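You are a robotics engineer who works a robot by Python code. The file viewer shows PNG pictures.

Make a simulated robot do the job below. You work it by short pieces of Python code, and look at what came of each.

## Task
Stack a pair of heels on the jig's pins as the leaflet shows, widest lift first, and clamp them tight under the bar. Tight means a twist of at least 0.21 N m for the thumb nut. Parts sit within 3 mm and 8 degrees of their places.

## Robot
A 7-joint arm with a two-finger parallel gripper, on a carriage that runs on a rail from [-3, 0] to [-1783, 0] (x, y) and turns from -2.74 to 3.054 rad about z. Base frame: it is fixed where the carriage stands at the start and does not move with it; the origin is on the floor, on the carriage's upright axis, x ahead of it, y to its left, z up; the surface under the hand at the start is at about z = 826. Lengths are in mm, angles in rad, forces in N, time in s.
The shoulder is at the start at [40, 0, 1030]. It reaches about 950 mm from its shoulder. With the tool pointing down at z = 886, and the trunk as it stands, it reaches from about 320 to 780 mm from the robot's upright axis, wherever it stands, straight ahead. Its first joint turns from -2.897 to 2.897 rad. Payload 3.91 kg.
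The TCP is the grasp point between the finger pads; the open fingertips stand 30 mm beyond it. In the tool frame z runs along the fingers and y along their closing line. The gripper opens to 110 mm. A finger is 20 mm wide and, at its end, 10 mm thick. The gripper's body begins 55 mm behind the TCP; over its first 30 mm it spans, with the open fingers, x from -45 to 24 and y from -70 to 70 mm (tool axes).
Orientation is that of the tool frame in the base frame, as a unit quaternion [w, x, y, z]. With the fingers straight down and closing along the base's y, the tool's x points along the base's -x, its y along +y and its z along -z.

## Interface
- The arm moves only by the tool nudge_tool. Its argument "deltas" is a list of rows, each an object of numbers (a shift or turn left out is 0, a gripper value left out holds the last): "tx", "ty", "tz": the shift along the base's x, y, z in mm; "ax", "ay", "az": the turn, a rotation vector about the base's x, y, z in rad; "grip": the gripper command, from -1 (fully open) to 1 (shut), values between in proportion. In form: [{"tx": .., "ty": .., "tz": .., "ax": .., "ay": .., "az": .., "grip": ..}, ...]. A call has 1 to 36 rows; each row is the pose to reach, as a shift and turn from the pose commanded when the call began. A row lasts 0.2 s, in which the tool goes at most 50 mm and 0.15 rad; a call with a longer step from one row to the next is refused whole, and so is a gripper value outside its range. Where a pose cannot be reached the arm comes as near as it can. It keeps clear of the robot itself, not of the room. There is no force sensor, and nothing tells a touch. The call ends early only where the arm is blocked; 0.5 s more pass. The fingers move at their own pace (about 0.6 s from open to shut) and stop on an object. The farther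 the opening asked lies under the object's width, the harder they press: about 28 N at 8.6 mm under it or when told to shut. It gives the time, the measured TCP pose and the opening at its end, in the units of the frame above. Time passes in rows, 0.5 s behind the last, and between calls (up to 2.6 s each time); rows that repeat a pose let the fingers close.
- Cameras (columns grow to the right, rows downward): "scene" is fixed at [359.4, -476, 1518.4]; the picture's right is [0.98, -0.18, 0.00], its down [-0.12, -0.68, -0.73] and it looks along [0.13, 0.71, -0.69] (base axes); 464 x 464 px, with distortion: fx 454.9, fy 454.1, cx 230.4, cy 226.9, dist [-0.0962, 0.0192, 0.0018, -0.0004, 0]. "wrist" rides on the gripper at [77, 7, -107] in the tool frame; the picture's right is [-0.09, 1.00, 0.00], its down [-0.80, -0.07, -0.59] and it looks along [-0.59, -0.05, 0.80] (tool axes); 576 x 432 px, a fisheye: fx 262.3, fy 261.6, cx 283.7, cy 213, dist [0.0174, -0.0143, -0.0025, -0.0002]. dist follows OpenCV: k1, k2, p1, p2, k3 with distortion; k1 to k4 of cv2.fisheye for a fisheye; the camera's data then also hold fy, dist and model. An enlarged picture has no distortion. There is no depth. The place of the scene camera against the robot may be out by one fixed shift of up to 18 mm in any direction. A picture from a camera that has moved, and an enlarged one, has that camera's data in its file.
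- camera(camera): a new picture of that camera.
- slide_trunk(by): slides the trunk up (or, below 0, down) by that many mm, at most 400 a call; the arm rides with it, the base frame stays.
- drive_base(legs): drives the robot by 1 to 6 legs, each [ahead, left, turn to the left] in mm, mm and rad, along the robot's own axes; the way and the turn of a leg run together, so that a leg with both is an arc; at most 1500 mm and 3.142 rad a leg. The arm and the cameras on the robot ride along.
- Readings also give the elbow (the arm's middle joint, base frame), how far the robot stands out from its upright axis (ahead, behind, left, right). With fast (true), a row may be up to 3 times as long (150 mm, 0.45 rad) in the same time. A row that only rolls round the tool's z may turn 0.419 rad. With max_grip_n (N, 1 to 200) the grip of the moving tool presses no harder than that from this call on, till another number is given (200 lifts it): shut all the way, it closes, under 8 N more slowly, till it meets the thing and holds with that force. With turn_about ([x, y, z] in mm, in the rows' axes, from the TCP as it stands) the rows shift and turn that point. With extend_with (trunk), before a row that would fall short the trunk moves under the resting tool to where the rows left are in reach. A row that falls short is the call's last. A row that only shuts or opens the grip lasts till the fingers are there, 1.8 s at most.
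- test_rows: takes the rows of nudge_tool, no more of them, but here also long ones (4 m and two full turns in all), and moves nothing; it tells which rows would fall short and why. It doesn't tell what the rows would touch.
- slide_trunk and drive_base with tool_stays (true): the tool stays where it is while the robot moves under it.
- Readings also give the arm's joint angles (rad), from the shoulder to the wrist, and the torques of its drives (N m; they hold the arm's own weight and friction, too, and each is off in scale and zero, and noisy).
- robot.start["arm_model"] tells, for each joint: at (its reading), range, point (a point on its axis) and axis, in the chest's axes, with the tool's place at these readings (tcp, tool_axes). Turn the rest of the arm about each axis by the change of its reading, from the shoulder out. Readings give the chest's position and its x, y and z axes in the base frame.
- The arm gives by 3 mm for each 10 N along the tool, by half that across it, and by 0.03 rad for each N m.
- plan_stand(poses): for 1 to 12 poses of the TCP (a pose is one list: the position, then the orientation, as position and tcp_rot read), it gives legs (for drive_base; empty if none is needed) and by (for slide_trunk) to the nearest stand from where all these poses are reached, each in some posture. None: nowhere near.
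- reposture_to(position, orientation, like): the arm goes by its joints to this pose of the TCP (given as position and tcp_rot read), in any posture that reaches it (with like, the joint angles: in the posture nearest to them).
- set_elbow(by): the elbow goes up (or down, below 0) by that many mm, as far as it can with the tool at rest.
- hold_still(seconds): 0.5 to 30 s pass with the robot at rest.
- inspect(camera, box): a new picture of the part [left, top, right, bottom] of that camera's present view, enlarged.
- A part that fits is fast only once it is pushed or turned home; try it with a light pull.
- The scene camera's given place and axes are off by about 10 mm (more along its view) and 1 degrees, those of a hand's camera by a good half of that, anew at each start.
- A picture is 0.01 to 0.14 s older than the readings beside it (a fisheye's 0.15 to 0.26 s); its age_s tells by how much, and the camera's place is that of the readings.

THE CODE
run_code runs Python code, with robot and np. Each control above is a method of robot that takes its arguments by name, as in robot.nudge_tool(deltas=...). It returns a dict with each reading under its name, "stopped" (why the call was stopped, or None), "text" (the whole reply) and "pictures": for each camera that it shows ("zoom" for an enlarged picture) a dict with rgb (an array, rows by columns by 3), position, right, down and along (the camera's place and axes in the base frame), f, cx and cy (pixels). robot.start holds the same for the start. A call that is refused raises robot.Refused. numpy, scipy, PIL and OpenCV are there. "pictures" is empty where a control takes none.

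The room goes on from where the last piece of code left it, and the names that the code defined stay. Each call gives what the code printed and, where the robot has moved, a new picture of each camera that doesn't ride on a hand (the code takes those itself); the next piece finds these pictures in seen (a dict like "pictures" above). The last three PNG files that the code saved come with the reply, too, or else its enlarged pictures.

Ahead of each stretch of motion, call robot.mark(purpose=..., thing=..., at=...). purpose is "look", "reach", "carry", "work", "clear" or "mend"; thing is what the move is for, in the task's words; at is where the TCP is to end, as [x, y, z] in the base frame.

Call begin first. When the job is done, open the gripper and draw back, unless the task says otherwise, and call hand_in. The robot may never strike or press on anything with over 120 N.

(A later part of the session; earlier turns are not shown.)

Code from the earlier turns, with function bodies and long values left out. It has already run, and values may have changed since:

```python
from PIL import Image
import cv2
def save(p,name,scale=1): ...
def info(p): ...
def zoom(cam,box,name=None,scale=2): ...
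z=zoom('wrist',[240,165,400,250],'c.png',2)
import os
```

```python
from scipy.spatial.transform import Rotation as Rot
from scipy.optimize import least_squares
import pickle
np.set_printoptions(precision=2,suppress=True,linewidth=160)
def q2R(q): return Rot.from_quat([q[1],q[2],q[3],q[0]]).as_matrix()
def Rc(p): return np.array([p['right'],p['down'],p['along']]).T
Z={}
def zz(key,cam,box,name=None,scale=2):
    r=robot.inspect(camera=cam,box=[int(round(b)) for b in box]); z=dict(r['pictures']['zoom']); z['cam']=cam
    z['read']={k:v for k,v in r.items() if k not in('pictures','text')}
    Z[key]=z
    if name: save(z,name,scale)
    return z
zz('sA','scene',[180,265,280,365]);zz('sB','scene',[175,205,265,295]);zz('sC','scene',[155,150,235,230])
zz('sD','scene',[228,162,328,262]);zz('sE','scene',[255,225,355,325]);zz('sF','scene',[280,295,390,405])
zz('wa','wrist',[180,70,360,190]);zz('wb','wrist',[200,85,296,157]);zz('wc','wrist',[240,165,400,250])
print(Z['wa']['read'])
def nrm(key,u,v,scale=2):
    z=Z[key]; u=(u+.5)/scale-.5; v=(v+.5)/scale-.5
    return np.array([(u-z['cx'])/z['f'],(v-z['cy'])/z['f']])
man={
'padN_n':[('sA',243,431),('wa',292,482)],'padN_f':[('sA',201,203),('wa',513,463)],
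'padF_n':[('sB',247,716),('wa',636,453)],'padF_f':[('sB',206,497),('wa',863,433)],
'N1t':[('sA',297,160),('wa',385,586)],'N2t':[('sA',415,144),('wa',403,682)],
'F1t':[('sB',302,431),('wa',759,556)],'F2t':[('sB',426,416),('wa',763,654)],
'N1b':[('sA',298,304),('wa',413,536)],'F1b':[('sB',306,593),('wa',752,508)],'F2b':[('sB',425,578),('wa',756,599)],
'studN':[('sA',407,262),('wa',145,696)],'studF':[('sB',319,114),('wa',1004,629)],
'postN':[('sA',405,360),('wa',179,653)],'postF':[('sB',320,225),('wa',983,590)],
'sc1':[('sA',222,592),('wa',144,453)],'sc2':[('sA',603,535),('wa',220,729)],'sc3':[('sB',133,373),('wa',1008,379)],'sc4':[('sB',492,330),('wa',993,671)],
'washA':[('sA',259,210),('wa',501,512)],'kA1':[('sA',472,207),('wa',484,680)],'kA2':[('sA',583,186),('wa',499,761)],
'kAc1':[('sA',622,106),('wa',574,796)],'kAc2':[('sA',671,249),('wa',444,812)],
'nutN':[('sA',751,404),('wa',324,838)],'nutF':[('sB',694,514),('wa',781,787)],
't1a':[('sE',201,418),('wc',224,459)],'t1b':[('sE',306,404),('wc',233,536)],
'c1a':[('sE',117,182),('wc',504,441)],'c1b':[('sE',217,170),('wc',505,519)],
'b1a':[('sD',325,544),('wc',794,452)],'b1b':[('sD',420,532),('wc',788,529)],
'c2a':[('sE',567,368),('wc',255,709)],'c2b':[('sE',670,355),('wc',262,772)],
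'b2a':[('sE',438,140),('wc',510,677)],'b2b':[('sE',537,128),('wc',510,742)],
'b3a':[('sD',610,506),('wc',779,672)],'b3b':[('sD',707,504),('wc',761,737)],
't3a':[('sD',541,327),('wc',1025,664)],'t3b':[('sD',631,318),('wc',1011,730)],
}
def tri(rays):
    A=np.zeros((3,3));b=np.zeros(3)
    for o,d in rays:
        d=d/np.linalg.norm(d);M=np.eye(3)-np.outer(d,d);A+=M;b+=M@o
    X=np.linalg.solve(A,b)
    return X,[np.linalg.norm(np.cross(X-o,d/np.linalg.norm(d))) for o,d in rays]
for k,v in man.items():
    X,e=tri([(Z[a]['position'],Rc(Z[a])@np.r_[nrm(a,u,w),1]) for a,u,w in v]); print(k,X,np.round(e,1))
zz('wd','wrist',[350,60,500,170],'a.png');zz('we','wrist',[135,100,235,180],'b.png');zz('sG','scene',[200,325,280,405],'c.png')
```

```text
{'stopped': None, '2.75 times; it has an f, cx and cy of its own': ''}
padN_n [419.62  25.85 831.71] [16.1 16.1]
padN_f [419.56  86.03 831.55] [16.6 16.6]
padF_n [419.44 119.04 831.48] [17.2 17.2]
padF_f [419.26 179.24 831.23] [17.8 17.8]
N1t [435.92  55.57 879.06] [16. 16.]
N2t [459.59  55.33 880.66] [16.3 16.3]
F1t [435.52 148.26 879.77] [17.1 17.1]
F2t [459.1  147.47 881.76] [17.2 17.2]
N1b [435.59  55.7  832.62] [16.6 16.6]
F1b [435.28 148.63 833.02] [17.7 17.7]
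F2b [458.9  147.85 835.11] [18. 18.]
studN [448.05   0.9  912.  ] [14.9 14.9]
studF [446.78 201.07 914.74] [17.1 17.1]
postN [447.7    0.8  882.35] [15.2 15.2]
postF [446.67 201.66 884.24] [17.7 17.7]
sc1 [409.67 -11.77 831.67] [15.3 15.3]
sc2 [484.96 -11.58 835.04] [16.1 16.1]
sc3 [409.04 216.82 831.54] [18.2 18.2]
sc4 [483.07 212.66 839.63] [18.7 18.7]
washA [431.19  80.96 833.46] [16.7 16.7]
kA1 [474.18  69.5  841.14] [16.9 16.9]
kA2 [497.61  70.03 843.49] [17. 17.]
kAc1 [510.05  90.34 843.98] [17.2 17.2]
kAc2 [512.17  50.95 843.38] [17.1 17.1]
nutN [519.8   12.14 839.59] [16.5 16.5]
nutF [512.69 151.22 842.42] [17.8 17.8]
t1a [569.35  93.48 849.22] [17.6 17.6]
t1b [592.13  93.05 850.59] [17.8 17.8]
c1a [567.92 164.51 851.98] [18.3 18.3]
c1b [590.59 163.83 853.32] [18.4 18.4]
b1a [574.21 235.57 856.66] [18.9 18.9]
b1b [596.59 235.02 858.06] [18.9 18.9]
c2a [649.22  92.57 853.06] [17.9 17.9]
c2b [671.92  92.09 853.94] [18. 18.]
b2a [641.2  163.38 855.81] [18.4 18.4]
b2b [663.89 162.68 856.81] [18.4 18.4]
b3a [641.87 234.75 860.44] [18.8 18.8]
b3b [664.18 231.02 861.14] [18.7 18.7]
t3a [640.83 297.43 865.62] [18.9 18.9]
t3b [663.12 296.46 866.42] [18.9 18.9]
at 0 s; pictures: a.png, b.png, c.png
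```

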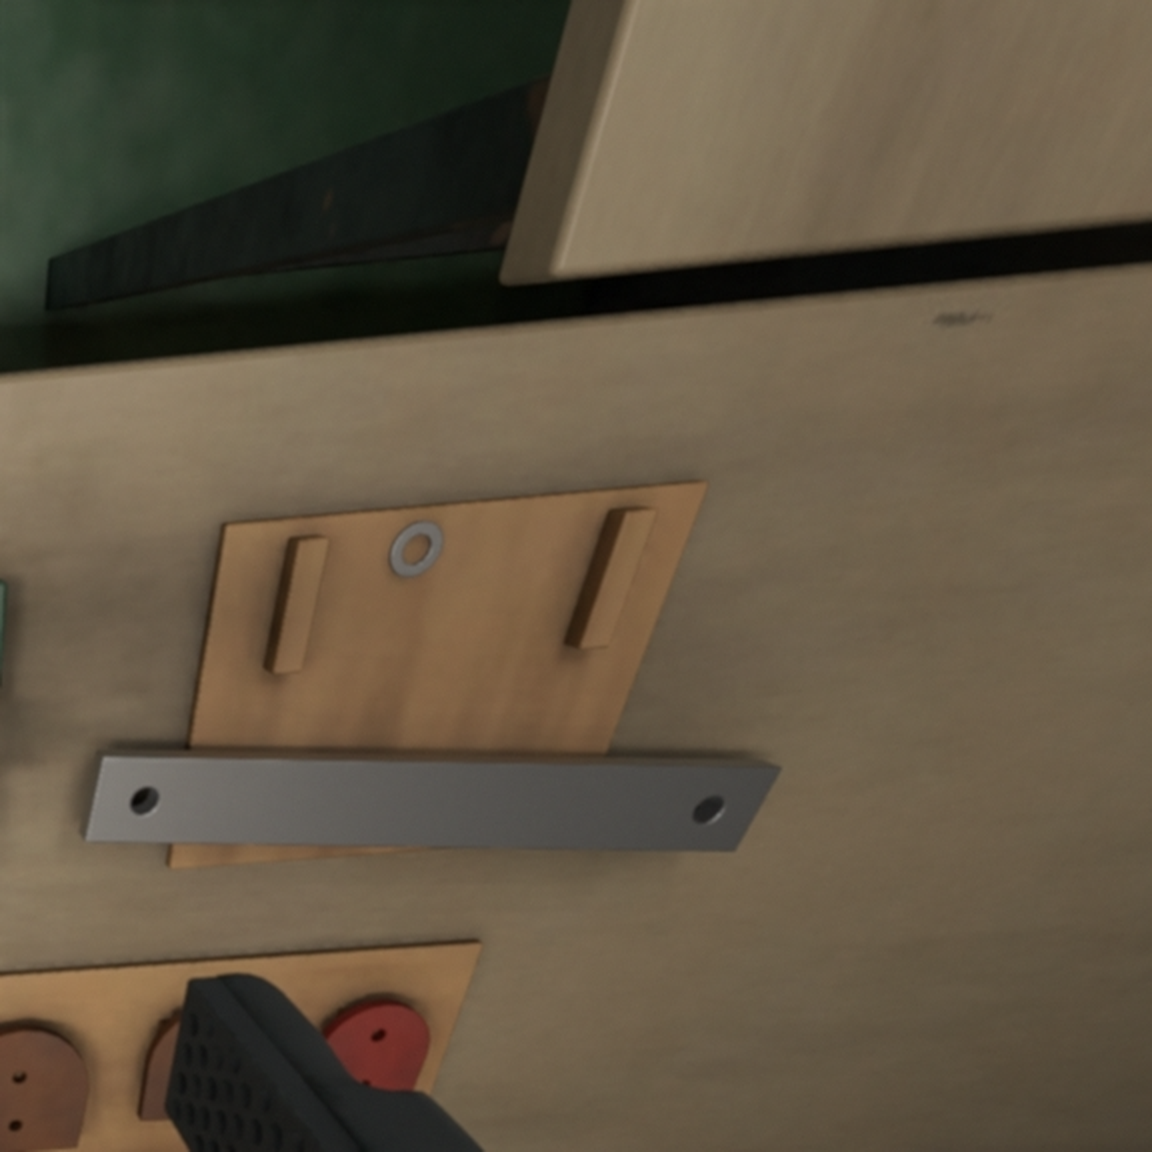

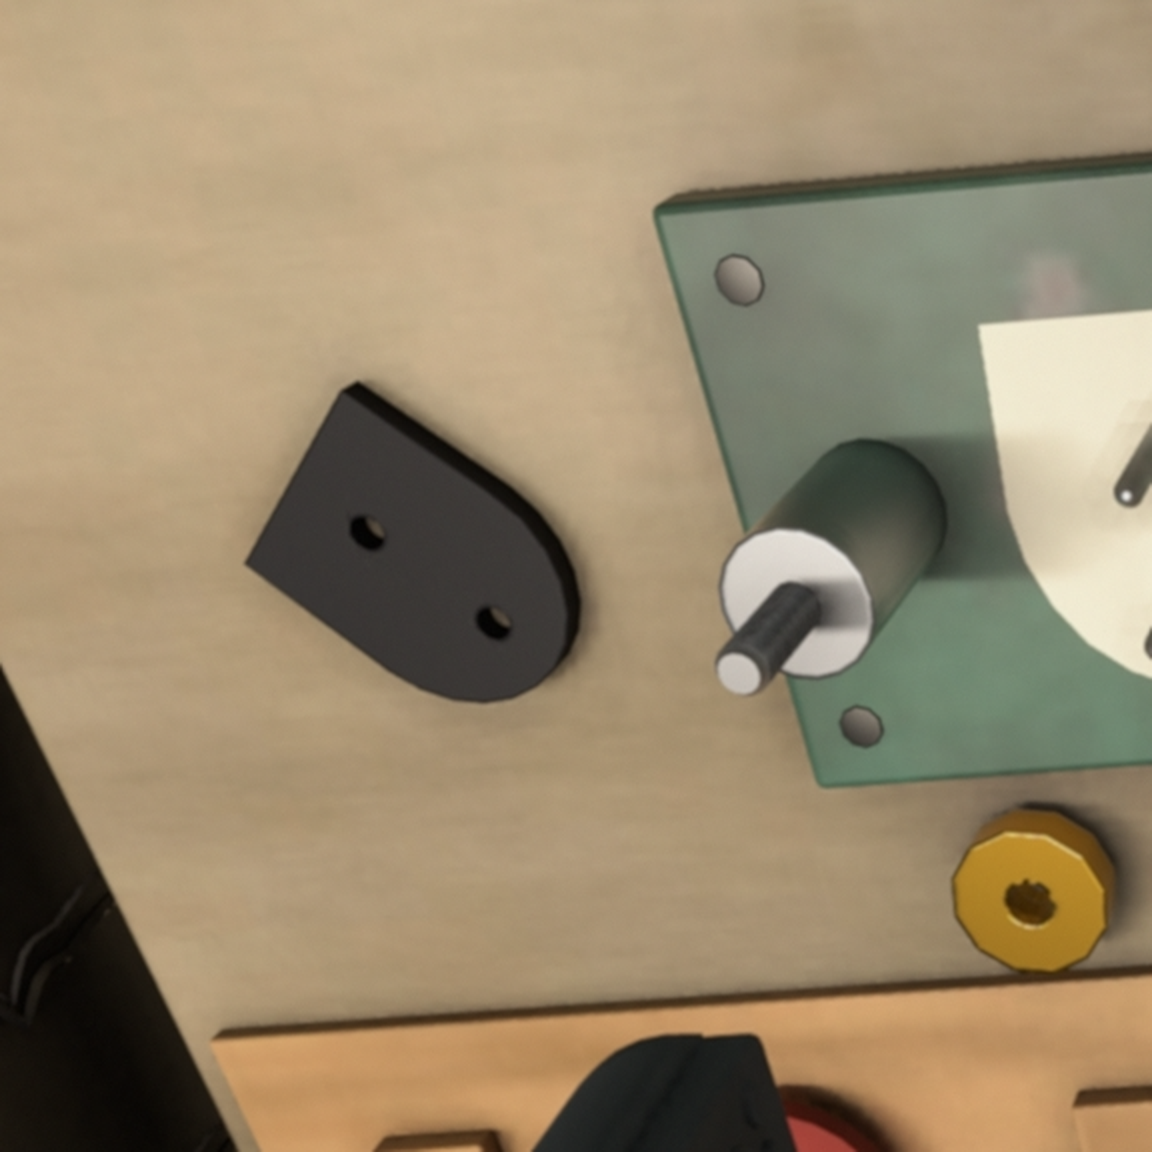

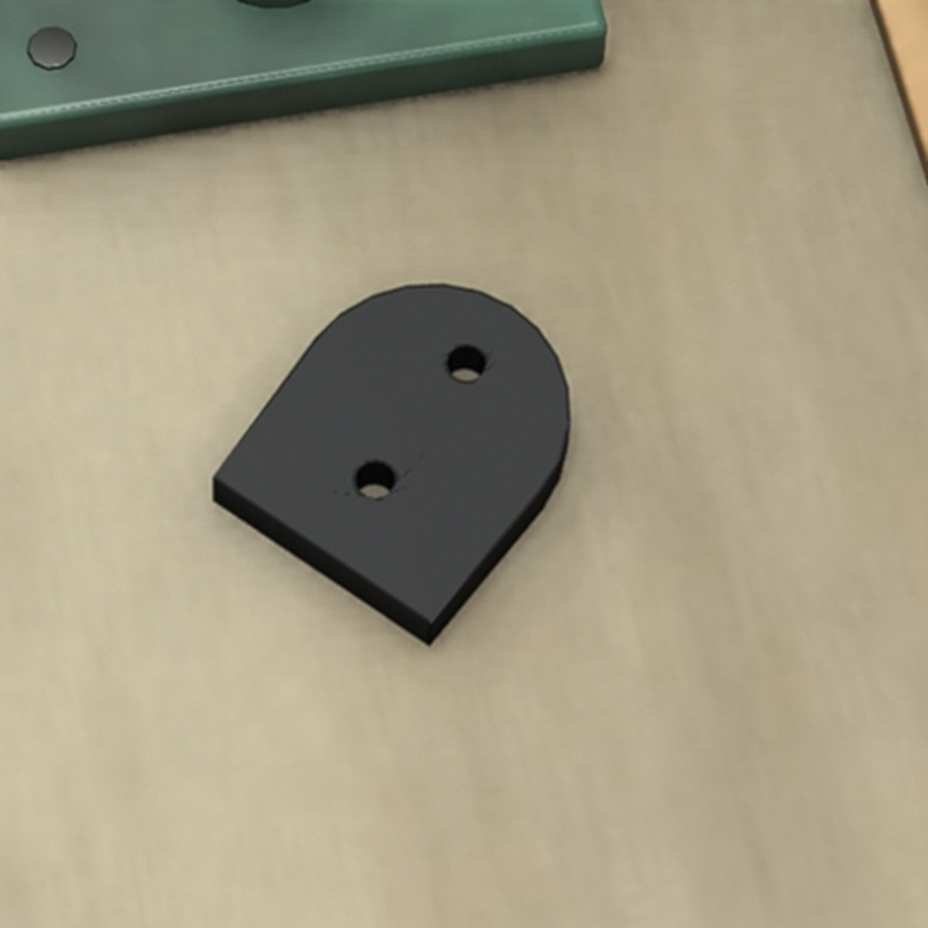

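```python
zz('sH','scene',[150,100,230,180],'a.png');zz('wf','wrist',[95,165,225,295],'b.png');zz('wg','wrist',[370,155,500,285],'c.png')
print(info(robot.start['pictures']['scene']))
```

```text
{'position': array([ 359.4, -476. , 1518.4]), 'right': array([ 0.98, -0.18,  0.  ]), 'down': array([-0.12, -0.68, -0.73]), 'along': array([ 0.13,  0.71, -0.69]), 'f': 454.9, 'cx': 230.4, 'cy': 226.9, 'fy': 454.1, 'dist': array([-0.1 ,  0.02,  0.  , -0.  ,  0.  ]), 'model': 'radial', 'age_s': 0.03}
at 0 s; pictures: a.png, b.png, c.png
```

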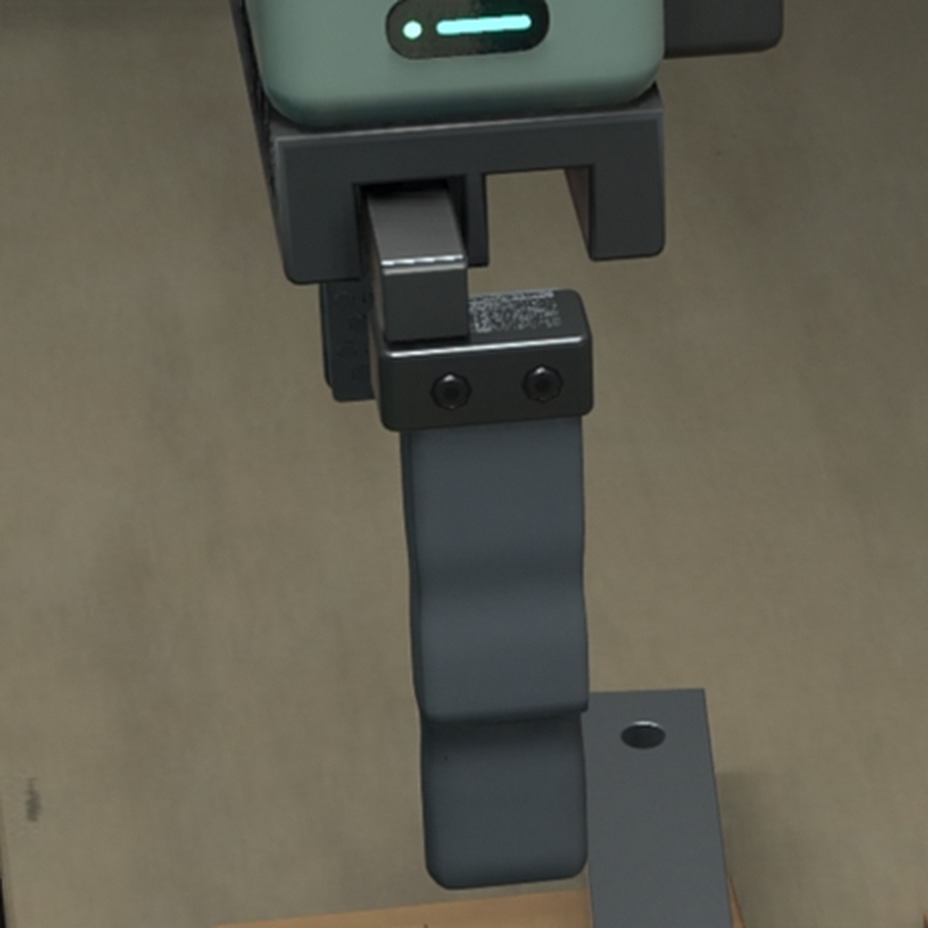

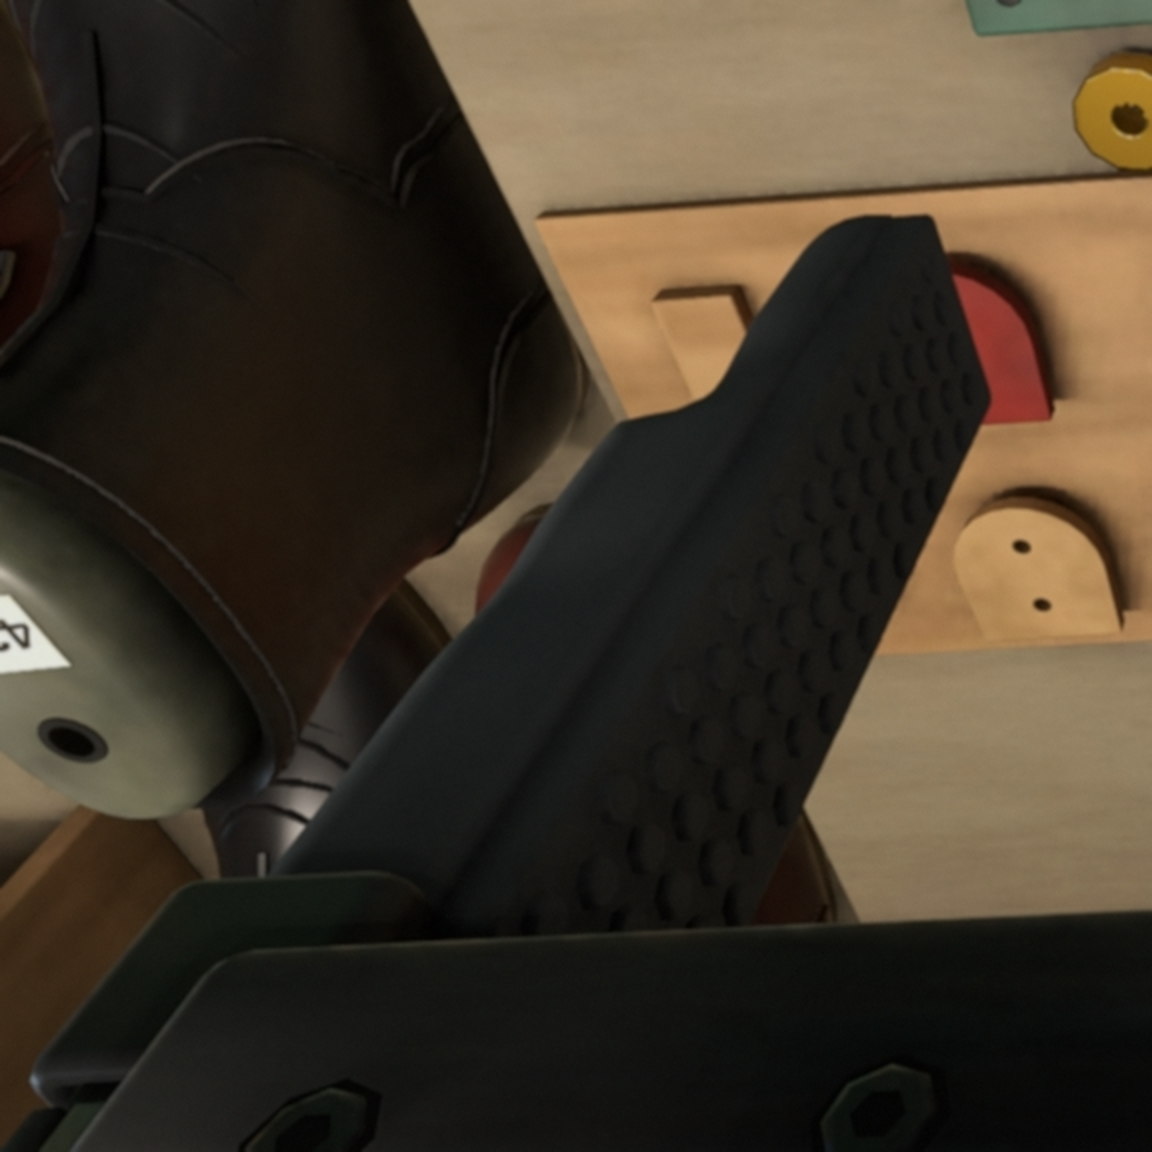

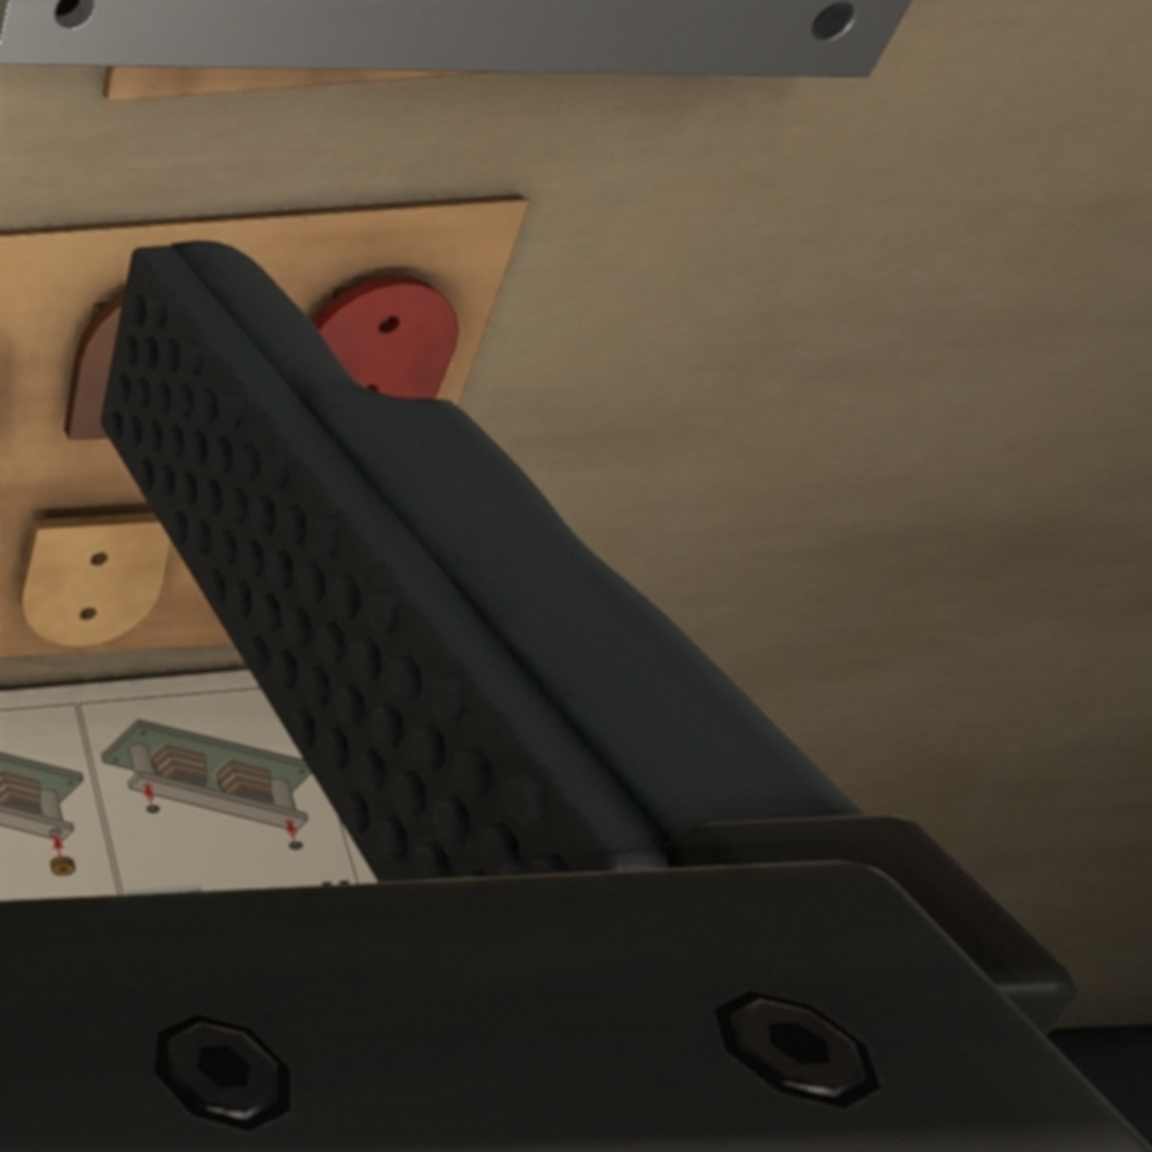

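```python
man.update({
'barA':[('sC',646,753),('wd',144,800)],'barB':[('sC',584,155),('wd',709,809)],
'barc1':[('sC',730,811),('wd',86,839)],'barc2':[('sC',646,108),('wd',737,851)],
'washB':[('sC',248,590),('wd',416,548)],
'trc1':[('sC',223,806),('wd',223,525)],'trc2':[('sC',152,349),('wd',707,483)],'trc3':[('sC',794,741),('wd',169,868)],
'kB1':[('sG',466,363),('we',493,622)],'kB2':[('sG',375,479),('we',367,532)],'kBc1':[('sG',213,479),('we',342,392)],'kBc2':[('sG',429,622),('we',245,563)],
'brd1':[('sF',163,843),('wf',537,219)],'brd2':[('sD',19,157),('wd',481,943)],
'r1a':[('sD',161,188),('wg',389,324)],'t4a':[('sF',517,240),('wf',1021,546)],'t4b':[('sF',619,222),('wf',1042,604)],
'r2a':[('sE',681,627),('wc',5,723)],'r2b':[('sE',790,611),('wc',19,786)],
})
P0=np.array(robot.start['position']);R0=q2R(robot.start['tcp_rot'])
Sp=np.array(Z['sA']['position']);SR=Rc(Z['sA']);Wp=np.array(Z['wa']['position']);WR=Rc(Z['wa'])
names=list(man)
groups={'jig':['padN_n','padN_f','padF_n','padF_f','N1b','F1b','F2b'],'sc':['sc1','sc2','sc3','sc4'],'pt':['N1t','N2t','F1t','F2t'],'st':['studN','studF'],'po':['postN','postF'],
'lift':['t1a','t1b','c1a','c1b','b1a','b1b','c2a','c2b','b2a','b2b','b3a','b3b','t3a','t3b','r1a','t4a','t4b','r2a','r2b'],'brd':['brd1','brd2'],'tr':['trc1','trc2','trc3'],'bar':['barA','barB','barc1','barc2'],'kB':['kB1','kB2','kBc1','kBc2'],'nut':['nutN','nutF']}
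vert=[('N1t','N1b'),('F1t','F1b'),('F2t','F2b'),('studN','postN'),('studF','postF')]
fing=[('wf',934,216,[10,-55,30],1),('wf',990,402,[-10,-55,30],1),('wg',134,249,[10,55,30],1),('wg',102,420,[-10,55,30],1),('sH',508,884,[0,-62,29.5],1.5),('sH',333,402,[10,55,30],1.5)]
def cams(x):
    return {'s':(Sp+x[0:3],Rot.from_rotvec(x[3:6]).as_matrix()@SR),'w':(Wp+x[6:9],Rot.from_rotvec(x[9:12]).as_matrix()@WR)}
def res(x):
    C=cams(x);X=dict(zip(names,x[12:].reshape(-1,3)));r=[]
    for k,v in man.items():
        for a,u,w in v:
            o,R=C[a[0]];p=R.T@(X[k]-o); r+=list((p[:2]/p[2]-nrm(a,u,w))*p[2]/0.3)
    for g,l in groups.items():
        zs=np.array([X[k][2] for k in l]); r+=list((zs-zs.mean())/0.2)
    for a,b in vert: r+=list((X[a]-X[b])[:2]/0.3)
    for a,u,w,pt,s in fing:
        o,R=C[a[0]];p=R.T@(P0+R0@np.array(pt)-o); r+=list((p[:2]/p[2]-nrm(a,u,w))*p[2]/s)
    r+=list(x[0:3]/14)+list(x[3:6]/0.015)+list(x[6:9]/4)+list(x[9:12]/0.008)
    r.append((X['kB1'][2]-832)/3)
    return np.array(r)
X0=[tri([(Z[a]['position'],Rc(Z[a])@np.r_[nrm(a,u,w),1]) for a,u,w in man[k]])[0] for k in names]
s=least_squares(res,np.r_[np.zeros(12),np.ravel(X0)],x_scale=np.r_[[1,1,1,.002,.002,.002]*2,np.ones(3*len(names))])
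print(s.cost,len(s.fun),s.x[0:3],s.x[3:6]*57.3,s.x[6:9],s.x[9:12]*57.3); print(s.fun[-25:])
X=dict(zip(names,s.x[12:].reshape(-1,3)))
for k in names: print(k,X[k])
cov=np.linalg.inv(s.jac.T@s.jac);print(np.sqrt(np.diag(cov))[:18])
```

```text
24.67367239966956 324 [ 5.39 11.14 -3.14] [-0.07 -1.34 -1.03] [  4.33  -4.63 -11.  ] [-0.3   0.52  0.22]
[ 0.06 -0.55  0.75  0.08 -0.46 -0.69 -0.66  0.48  0.55 -0.61  0.21  0.31  0.38  0.8  -0.22 -0.08 -1.55 -1.2   1.08 -1.16 -2.75 -0.66  1.15  0.49 -0.08]
padN_n [433.42  25.41 836.87]
padN_f [433.74  83.88 836.87]
padF_n [433.85 115.93 836.86]
padF_f [434.05 174.34 836.8 ]
N1t [449.41  54.56 882.31]
N2t [473.01  54.43 882.33]
F1t [449.8  145.09 882.3 ]
F2t [473.46 144.94 882.3 ]
N1b [449.41  54.51 836.87]
F1b [449.81 145.12 836.86]
F2b [473.46 144.97 836.86]
studN [460.82   1.38 913.88]
studF [461.66 198.07 913.86]
postN [460.74   1.27 884.75]
postF [461.59 198.1  884.68]
sc1 [423.38 -11.12 837.18]
sc2 [497.99 -11.44 837.14]
sc3 [424.33 210.8  837.17]
sc4 [498.92 210.46 837.17]
washA [445.19  79.03 838.07]
kA1 [487.91  68.14 842.9 ]
kA2 [511.48  68.8  843.79]
kAc1 [524.31  88.96 843.18]
kAc2 [525.97  50.04 843.14]
nutN [533.18  11.72 839.73]
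nutF [528.02 149.65 839.75]
t1a [584.8   92.61 845.08]
t1b [608.29  92.44 845.11]
c1a [585.13 164.36 845.08]
c1b [608.66 164.18 845.09]
b1a [594.23 238.12 845.09]
b1b [617.72 238.36 845.09]
c2a [667.26  92.42 845.11]
c2b [690.81  92.12 845.11]
b2a [661.36 164.69 845.09]
b2b [685.09 164.37 845.11]
b3a [665.43 239.49 845.11]
b3b [688.78 236.1  845.12]
t3a [668.11 307.32 845.12]
t3b [691.77 306.96 845.13]
barA [483.27 271.95 848.34]
barB [502.36 467.72 848.31]
barc1 [495.86 253.39 848.25]
barc2 [518.61 483.93 848.23]
washB [414.99 352.24 832.49]
trc1 [403.47 290.66 830.44]
trc2 [404.3  437.92 830.41]
trc3 [515.78 290.99 830.36]
kB1 [476.02 -73.36 831.76]
kB2 [458.9  -89.47 831.76]
kBc1 [435.91 -84.8  831.67]
kBc2 [ 462.2  -112.84  831.76]
brd1 [ 553.66 -160.46  829.92]
brd2 [556.3  417.67 830.01]
r1a [585.98 379.26 845.1 ]
t4a [666.62 -51.02 845.13]
t4b [690.29 -50.69 845.12]
r2a [666.77  20.51 845.08]
r2b [690.52  20.37 845.13]
[3.4  3.99 2.91 0.   0.   0.01 0.72 0.7  1.   0.   0.   0.01 1.08 0.95 2.27 0.96 0.72 2.27]
at 0 s; pictures: none, as the robot has not moved
```

```python
C=cams(s.x); SC=C['s']
HE=(R0.T@(C['w'][0]-P0),R0.T@C['w'][1]); print(HE)
def project(z,pose,Xs):
    p=(np.atleast_2d(Xs)-pose[0])@pose[1]
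    return np.c_[z['f']*p[:,0]/p[:,2]+z['cx'],z['f']*p[:,1]/p[:,2]+z['cy']]
def onplane(pose,n,zv):
    d=pose[1]@np.r_[n,1]; return pose[0]+d*(zv-pose[0][2])/d[2]
def rectify(z,pose,xr,yr,zv,ppm=6,grid=None):
    xs=np.arange(xr[0],xr[1],1/ppm);ys=np.arange(yr[1],yr[0],-1/ppm)
    gx,gy=np.meshgrid(xs,ys);uv=project(z,pose,np.c_[gx.ravel(),gy.ravel(),np.full(gx.size,zv)])
    im=cv2.remap(z['rgb'],uv[:,0].reshape(gx.shape).astype('f4'),uv[:,1].reshape(gx.shape).astype('f4'),cv2.INTER_CUBIC)
    if grid:
        for x in np.arange(np.ceil(xr[0]/grid)*grid,xr[1],grid):
            u=int(round((x-xr[0])*ppm));cv2.line(im,(u,0),(u,12),(0,255,255),1);cv2.putText(im,str(int(x)),(u+2,22),0,.4,(0,255,255))
            for y in np.arange(np.ceil(yr[0]/grid)*grid,yr[1],grid): cv2.circle(im,(u,int(round((yr[1]-y)*ppm))),1,(0,255,255),-1)
        for y in np.arange(np.ceil(yr[0]/grid)*grid,yr[1],grid):
            v=int(round((yr[1]-y)*ppm));cv2.putText(im,str(int(y)),(2,v),0,.4,(0,255,255))
    return im
Image.fromarray(rectify(Z['sE'],SC,(555,725),(-15,205),845.1,5,10)).save('a.png')
Image.fromarray(rectify(Z['sD'],SC,(555,725),(195,420),845.1,5,10)).save('b.png')
Image.fromarray(rectify(Z['sF'],SC,(555,725),(-170,10),845.1,5,10)).save('c.png')
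zz('sL','scene',[295,70,464,310])
for nm,uv in [('leaf bl',(127,210)),('leaf br',(271,450))]: print(nm,onplane(SC,nrm('sL',*uv,scale=1),827))
for nm,uv in [('leaf tl',(273,18))]:
    for zv in (1000,1020,1040,1060,1080): print(nm,onplane(SC,nrm('sL',*uv,scale=1),zv))
print(tri([(SC[0],SC[1]@np.r_[nrm('sF',812,865),1]),(C['w'][0],C['w'][1]@np.r_[nrm('wf',72,740),1])]))
```

```text
(array([ 74.28,   2.32, -96.5 ]), array([[-0.08, -0.81, -0.58],
       [ 1.  , -0.06, -0.05],
       [ 0.01, -0.59,  0.81]]))
leaf bl [736.1  402.24 827.  ]
leaf br [756.83  -9.05 827.  ]
leaf tl [ 985.46  581.25 1000.  ]
leaf tl [ 961.37  540.65 1020.  ]
leaf tl [ 937.28  500.04 1040.  ]
leaf tl [ 913.19  459.44 1060.  ]
leaf tl [ 889.1   418.83 1080.  ]
(array([ 618.24, -239.7 ,  957.38]), [np.float64(0.0917610256543604), np.float64(0.09176102565452726)])
at 0 s; pictures: a.png, b.png, c.png
```

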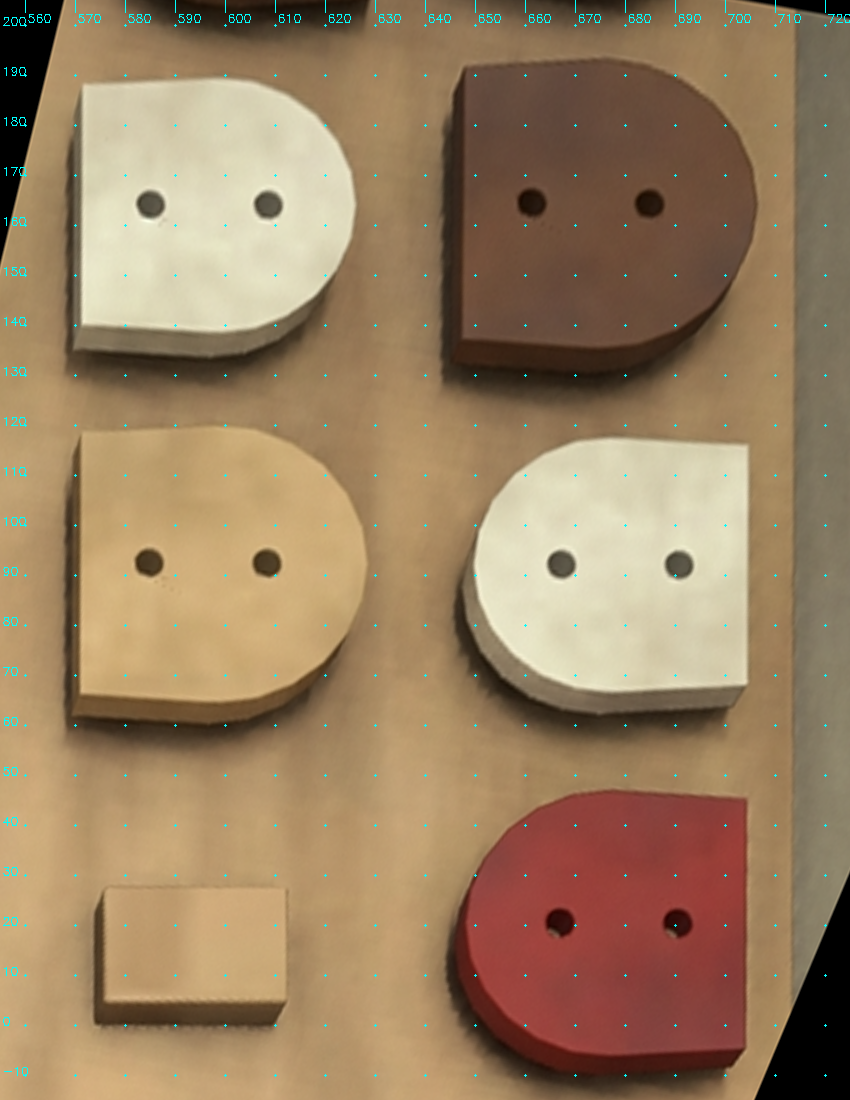

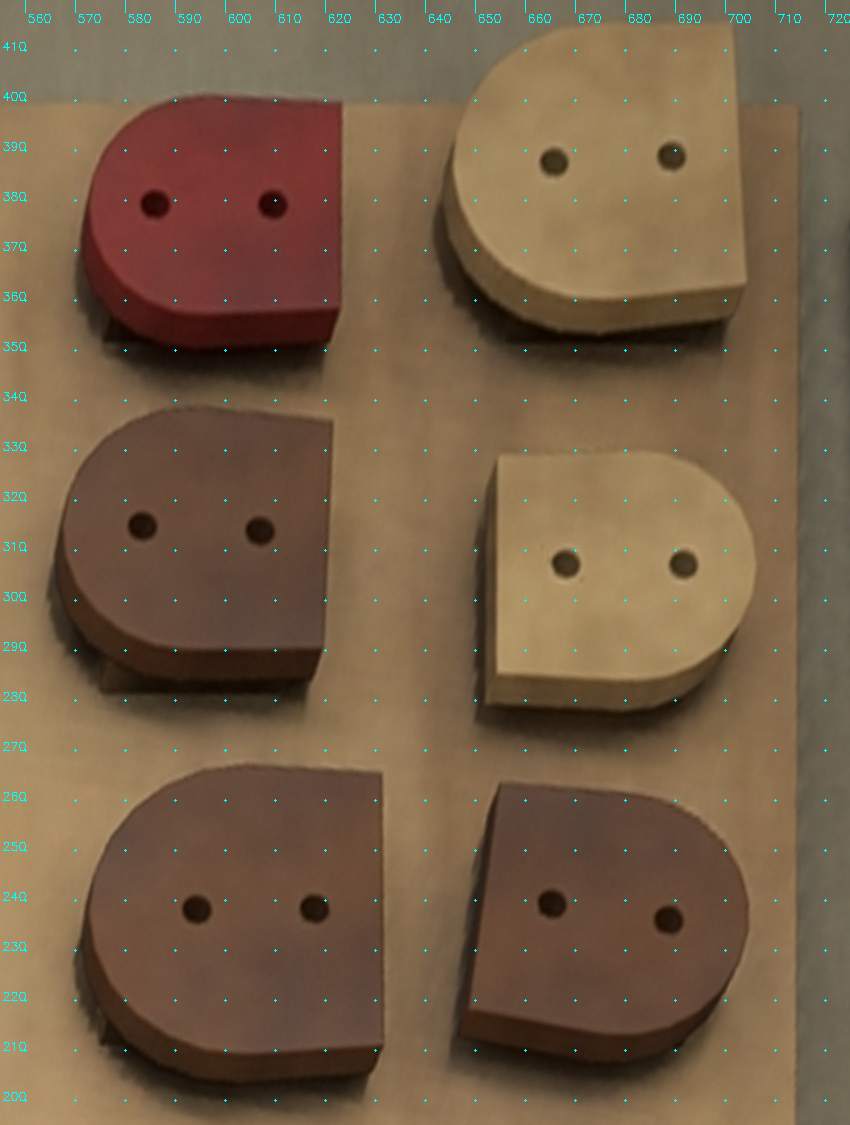

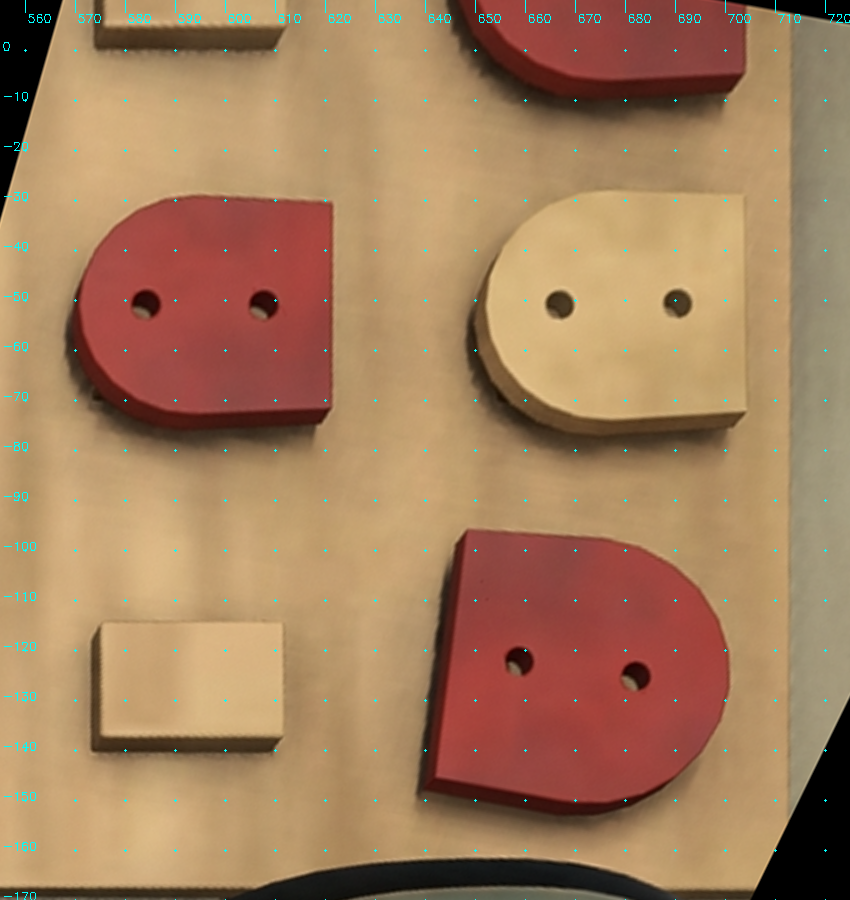

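```python
RN=np.diag([-1.,1,-1])
def Rz(a): return Rot.from_rotvec([0,0,a]).as_matrix()
cmd={'p':P0.copy(),'yaw':0.0,'w':110.0}
LOG=[]
def gcmd(w): return float(np.clip(1-2*w/110,-1,1))
def plan(wps,vmax=44,wmax=0.143,acc=16):
    # wps: dicts p, yaw, w, v (mm/row on the way to it), r (corner radius)
    K=vmax/wmax
    pts=[np.r_[cmd['p'],cmd['yaw']*K,cmd['w']]];vs=[vmax];rs=[0]
    for w in wps:
        l=pts[-1];pts.append(np.r_[w.get('p',l[:3]),w.get('yaw',l[3]/K)*K,w.get('w',l[4])]);vs.append(w.get('v',vmax));rs.append(w.get('r',0))
    def dist(a,b): return max(np.linalg.norm((a-b)[:3]),abs((a-b)[3]),1e-6)
    D=[pts[0]];V=[vs[1]]
    def line(b,v):
        a=D[-1];n=max(1,int(np.ceil(dist(a,b)/0.5)))
        for i in range(1,n+1): D.append(a+(b-a)*i/n);V.append(v)
    for i in range(1,len(pts)):
        if i<len(pts)-1 and rs[i]>0:
            l0=dist(pts[i-1],pts[i]);l1=dist(pts[i],pts[i+1])
            r0=min(rs[i],l0*(0.5 if rs[i-1]>0 else 1));r1=min(rs[i],l1*(0.5 if rs[i+1]>0 else 1))
            a=pts[i]+(pts[i-1]-pts[i])*r0/l0;b=pts[i]+(pts[i+1]-pts[i])*r1/l1
            line(a,vs[i])
            for t in np.linspace(0,1,int(2*(r0+r1))+2)[1:]: D.append((1-t)**2*a+2*t*(1-t)*pts[i]+t*t*b);V.append(vs[i]*(1-t)+vs[i+1]*t)
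        else: line(pts[i],vs[i])
    D=np.array(D);V=np.array(V,float);ds=np.array([dist(D[i],D[i+1]) for i in range(len(D)-1)])
    V[0]=min(V[0],4);V[-1]=min(V[-1],2)
    for i in range(1,len(V)): V[i]=min(V[i],np.sqrt(V[i-1]**2+2*acc*ds[i-1]))
    for i in range(len(V)-2,-1,-1): V[i]=min(V[i],np.sqrt(V[i+1]**2+2*acc*0.7*ds[i]))
    T=np.r_[0,np.cumsum(ds/((V[1:]+V[:-1])/2))];n=max(1,int(np.ceil(T[-1])))
    out=np.array([np.interp(np.linspace(0,T[-1],n+1)[1:],T,D[:,j]) for j in range(5)]).T;out[:,3]/=K
    return out
def rows_of(out):
    return [dict(tx=float(o[0]-cmd['p'][0]),ty=float(o[1]-cmd['p'][1]),tz=float(o[2]-cmd['p'][2]),az=float(o[3]-cmd['yaw']),grip=gcmd(o[4])) for o in out]
last=None
def report(r):
    R=q2R(r['tcp_rot']);e=Rot.from_matrix(R@(Rz(cmd['yaw'])@RN).T).as_rotvec()
    print('t',r['t'],'cmd',cmd['p'],round(cmd['yaw'],3),'| err',np.array(r['position'])-cmd['p'],'mrad',np.round(e*1000,1),'open',r['opening'],'stop',r['stopped'])
    print('   q',r['joint angles'],'tq',r['joint torques'],'chest',r['chest position'])
def send(out,**kw):
    global last
    out=np.atleast_2d(out)
    for i in range(0,len(out),36):
        o=out[i:i+36]
        r=robot.nudge_tool(deltas=rows_of(o),**kw)
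        cmd['p']=o[-1,:3].copy();cmd['yaw']=float(o[-1,3]);cmd['w']=float(o[-1,4])
        last=r;LOG.append((dict(p=cmd['p'].copy(),yaw=cmd['yaw'],w=cmd['w']),{k:v for k,v in r.items() if k!='pictures'}));report(r)
        if r['stopped']: print(r['text']);raise RuntimeError('stopped')
    return r
def go(wps,**kw):
    pk={k:kw.pop(k) for k in('vmax','wmax','acc') if k in kw}
    return send(plan(wps,**pk),**kw)
def grip(w,**kw): return send(np.r_[cmd['p'],cmd['yaw'],w],**kw)
wp=[dict(p=[500,70,1000],yaw=0.03,w=62,r=60),dict(p=[506,68.7,925],yaw=0.035,w=58)]
print(plan(wp))
print(robot.test_rows(deltas=rows_of(plan(wp)))['text'])
robot.mark(purpose='reach',thing='black lift lying on the jig',at=[506,68.7,925])
r=go(wp); print(r['text']); print(r['pictures'].keys())
w=robot.camera(camera='wrist')['pictures']['wrist'];print(info(w));save(w,'a.png',2)
```

```text
[[ 431.53  128.54 1132.73    0.    106.96]
 [ 442.2   119.42 1112.04    0.01   99.95]
 [ 458.56  105.43 1080.33    0.01   89.21]
 [ 476.21   90.35 1046.06    0.02   77.62]
 [ 491.14   78.03 1009.54    0.03   67.81]
 [ 500.12   71.41  974.76    0.03   61.9 ]
 [ 504.01   69.21  948.5     0.03   59.32]
 [ 505.45   68.82  931.82    0.03   58.36]
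 [ 506.     68.7   925.      0.04   58.  ]]
every row is in reach
t 2.2 cmd [506.   68.7 925. ] 0.035 | err [-0.9  0.2 -0.9] mrad [-2. -0.  1.] open 58.8 stop None
   q [-0.183, 0.428, -0.044, 1.943, 0.023, 0.773, 0.091] tq [0.13, -15.95, 0.54, -7.07, 0.0, -0.04, 0.08] chest [0.3, 0.4, 1029.8]
t: 2.2
position: [505.1, 68.9, 924.1]
tcp_rot: [0.0, -0.018, 1.0, -0.001]
opening: 58.8
joint angles: [-0.183, 0.428, -0.044, 1.943, 0.023, 0.773, 0.091]
joint torques: [0.13, -15.95, 0.54, -7.07, 0.0, -0.04, 0.08]
elbow: [230.5, 30.7, 1359.6]
joints allow a turn about the tool's z of: [3.84, -4.014]
trunk travel left (down, up): [-475.0, 115.0]
robot x, y, heading: [-0.8, 0.8, 0.006]
stands out: [556.0, 1993.0, 248.0, 209.0]
chest position: [0.3, 0.4, 1029.8]
chest axes: [[1.0, 0.0, -0.0001], [0.0, 1.0, 0.0], [0.0001, 0.0, 1.0]]
dict_keys([])
{'position': array([ 427.2,   72.8, 1031.2]), 'right': array([ 0.05,  1.  , -0.  ]), 'down': array([ 0.8 , -0.04,  0.59]), 'along': array([ 0.59, -0.03, -0.8 ]), 'f': 262.3, 'cx': 283.7, 'cy': 213.0, 'fy': 261.6, 'dist': array([ 0.02, -0.01, -0.  , -0.  ]), 'model': 'fisheye', 'age_s': 0.227}
at 2 s; pictures: scene, a.png
```

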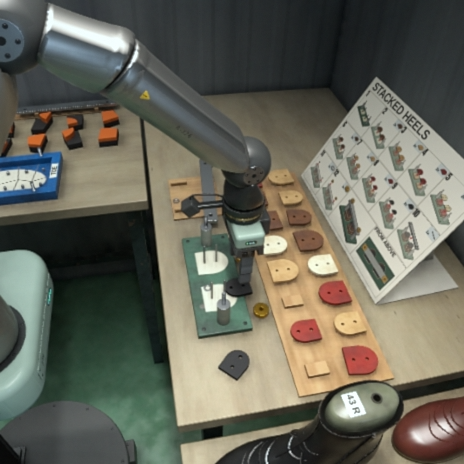

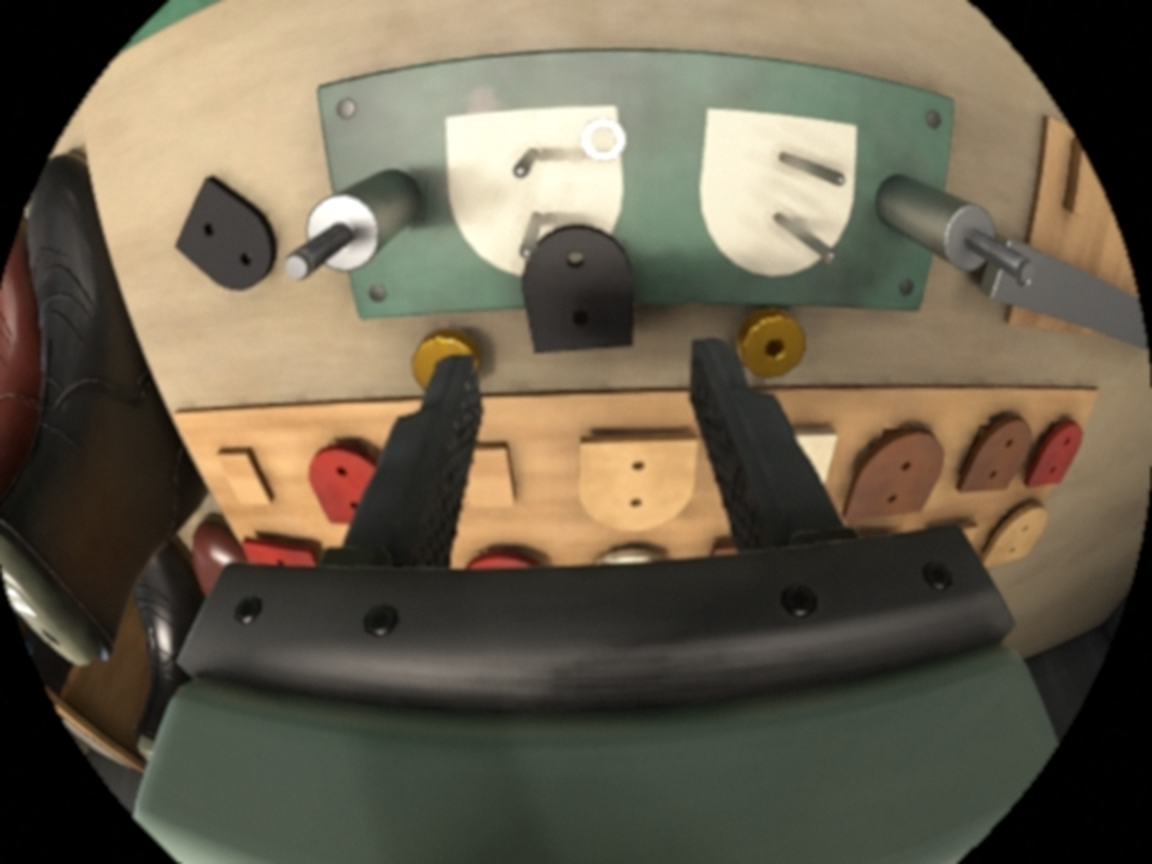

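```python
WK=dict(fx=262.3,fy=261.6,cx=283.7,cy=213.0,d=[0.0174,-0.0143,-0.0025,-0.0002],W=576,H=432)
SK=dict(fx=454.9,fy=454.1,cx=230.4,cy=226.9,d=[-0.0962,0.0192,0.0018,-0.0004,0],W=464,H=464)
def rawproj(cam,pose,Xs):
    p=(np.atleast_2d(Xs)-pose[0])@pose[1]
    if cam=='wrist':
        r=np.hypot(p[:,0],p[:,1])+1e-9;th=np.arctan2(r,p[:,2]);k=WK['d'];td=th*(1+k[0]*th**2+k[1]*th**4+k[2]*th**6+k[3]*th**8)
        return np.c_[WK['fx']*td*p[:,0]/r+WK['cx'],WK['fy']*td*p[:,1]/r+WK['cy']]
    x=p[:,0]/p[:,2];y=p[:,1]/p[:,2];r2=x*x+y*y;k=SK['d'];f=1+k[0]*r2+k[1]*r2*r2
    return np.c_[SK['fx']*(x*f+2*k[2]*x*y+k[3]*(r2+2*x*x))+SK['cx'],SK['fy']*(y*f+k[2]*(r2+2*y*y)+2*k[3]*x*y)+SK['cy']]
def zoom_pts(cam,pose,Xs,margin=6,minsize=None):
    K=WK if cam=='wrist' else SK;uv=rawproj(cam,pose,Xs);lo=uv.min(0)-margin;hi=uv.max(0)+margin
    c=(lo+hi)/2;sz=min(max((hi-lo).max(),minsize or K['W']/6),K['H']-1)
    if not(0<c[0]<K['W'] and 0<c[1]<K['H']): return None
    c=np.clip(c,sz/2,[K['W']-sz/2,K['H']-sz/2])
    r=robot.inspect(camera=cam,box=[int(round(v)) for v in(c[0]-sz/2,c[1]-sz/2,c[0]+sz/2,c[1]+sz/2)]);z=dict(r['pictures']['zoom']);z['cam']=cam
    return z
def orth(R):
    u,_,v=np.linalg.svd(R);return u@v
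def wgiven():
    w=robot.camera(camera='wrist')['pictures']['wrist'];return (np.array(w['position']),orth(Rc(w))),w
SR=orth(SR);WR=orth(WR)
# correction of the wrist camera, in the given camera's own axes
WC=(WR.T@(C['w'][0]-Wp),orth(WR.T@C['w'][1]))
def wcorr(g): return (g[0]+g[1]@WC[0],g[1]@WC[1])
from scipy.ndimage import map_coordinates,gaussian_filter1d
def edges(z,pose,P,N,rng=1.5,step=0.05,sig=None,pol=0):
    t=np.arange(-rng,rng+1e-9,step);Q=P[:,None,:]+t[None,:,None]*N[:,None,:]
    uv=project(z,pose,Q.reshape(-1,3));im=z.get('lin')
    if im is None: im=z['lin']=z['rgb'].astype('f4')
    S=np.stack([map_coordinates(im[...,c],[uv[:,1],uv[:,0]],order=1,cval=np.nan) for c in range(3)],-1).reshape(len(P),len(t),3)
    uv=uv.reshape(len(P),len(t),2);pxs=np.linalg.norm(uv[:,-1]-uv[:,0],axis=1).mean()/(len(t)-1)
    G=gaussian_filter1d(S,sig or max(1.0,1.0/pxs),axis=1,order=1,mode='nearest')/pxs
    M=np.linalg.norm(G,axis=2)
    if pol: M=M*(np.sign(G.sum(2))==pol)
    bad=np.isnan(M).any(1);M=np.nan_to_num(M);i=np.clip(M.argmax(1),1,len(t)-2);a,b,c=[M[np.arange(len(P)),i+k] for k in(-1,0,1)]
    d=np.clip(0.5*(a-c)/(a-2*b+c-1e-9),-1,1);st=b*(~bad)*(i>1)*(i<len(t)-2)
    return t[i]+d*step,st
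def robust(A,y,w0,sc=0.1):
    w=w0.copy()
    for it in range(25):
        x=np.linalg.lstsq(A*w[:,None],y*w,rcond=None)[0];r=y-A@x;s_=max(sc,0.8*0.7**it);w=w0/np.sqrt(1+(r/s_)**4)
    return x,r
def fitcircle(z,pose,c,r,rng=1.2,pol=0,sc=0.1,arc=(0,360),fixr=False,minst=1.0):
    c=np.array(c,float);a=np.radians(np.linspace(*arc,48,endpoint=False));N=np.c_[np.cos(a),np.sin(a),0*a]
    for it in range(3):
        t,st=edges(z,pose,c+r*N,N,rng if it==0 else min(rng,0.7),pol=pol);w=(st>minst)*1.
        A=np.c_[N[:,:2],np.ones(len(a))*(0 if fixr else 1)];x,e=robust(A,t,w,sc);c[:2]+=x[:2];r+=x[2]
    return c,r,np.mean((np.abs(e)<2*sc)&(w>0))
def fitline(z,pose,a,b,rng=1.5,pol=0,sc=0.08):
    a=np.array(a,float);b=np.array(b,float)
    for it in range(2):
        d=(b-a)/np.linalg.norm(b-a);n=np.array([d[1],-d[0],0]);u=np.linspace(0,1,30);P=a+u[:,None]*(b-a)
        t,st=edges(z,pose,P,np.tile(n,(30,1)),rng if it==0 else .7,pol=pol);x,e=robust(np.c_[1-u,u],t,(st>1)*1.,sc);a=a+x[0]*n;b=b+x[1]*n
    return a,b,np.mean((np.abs(e)<2*sc)&(st>1))
def fitcorner(z,pose,c,d1,d2,rng=1.5,L=(1.5,9)):
    a1,b1,q1=fitline(z,pose,c+L[0]*d1,c+L[1]*d1,rng);a2,b2,q2=fitline(z,pose,c+L[0]*d2,c+L[1]*d2,rng)
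    k=np.linalg.solve(np.c_[(b1-a1)[:2],(a2-b2)[:2]],(a2-a1)[:2]);return a1+k[0]*(b1-a1),min(q1,q2)
def ray(pose,Xp):
    p=pose[1].T@(Xp-pose[0]);return p[:2]/p[2]
g1,_=wgiven();pose=wcorr(g1)
z=zoom_pts('wrist',pose,[X['padN_n'],X['padF_f'],X['kAc1'],X['kAc2'],X['sc1'],X['sc3']])
def draw(z,pose,pts,name,scale=2):
    im=np.array(Image.fromarray(z['rgb']).resize((z['rgb'].shape[1]*scale,z['rgb'].shape[0]*scale),Image.BICUBIC))
    if len(pts):
        for u,v in (project(z,pose,pts)+.5)*scale-.5:
            if abs(u)<5000 and abs(v)<5000: cv2.circle(im,(int(u*16),int(v*16)),24,(0,255,255),-1,cv2.LINE_AA,4)
    Image.fromarray(im).save(name)
draw(z,pose,np.array(list(X.values())),'a.png')
z=zoom_pts('wrist',pose,[X['padN_n'],X['padN_f'],X['kAc1'],X['kAc2']]);draw(z,pose,np.array(list(X.values())),'b.png')
Pt=np.array(last['position']);Rt=q2R(last['tcp_rot'])
fp=np.array([Pt+Rt@np.array([sx*10,sy*(29.4+k),30]) for sx in(-1,1) for sy in(-1,1) for k in(0,10)])
z=zoom_pts('scene',SC,fp);draw(z,SC,fp,'c.png')
```

```text
at 2 s; pictures: a.png, b.png, c.png
```

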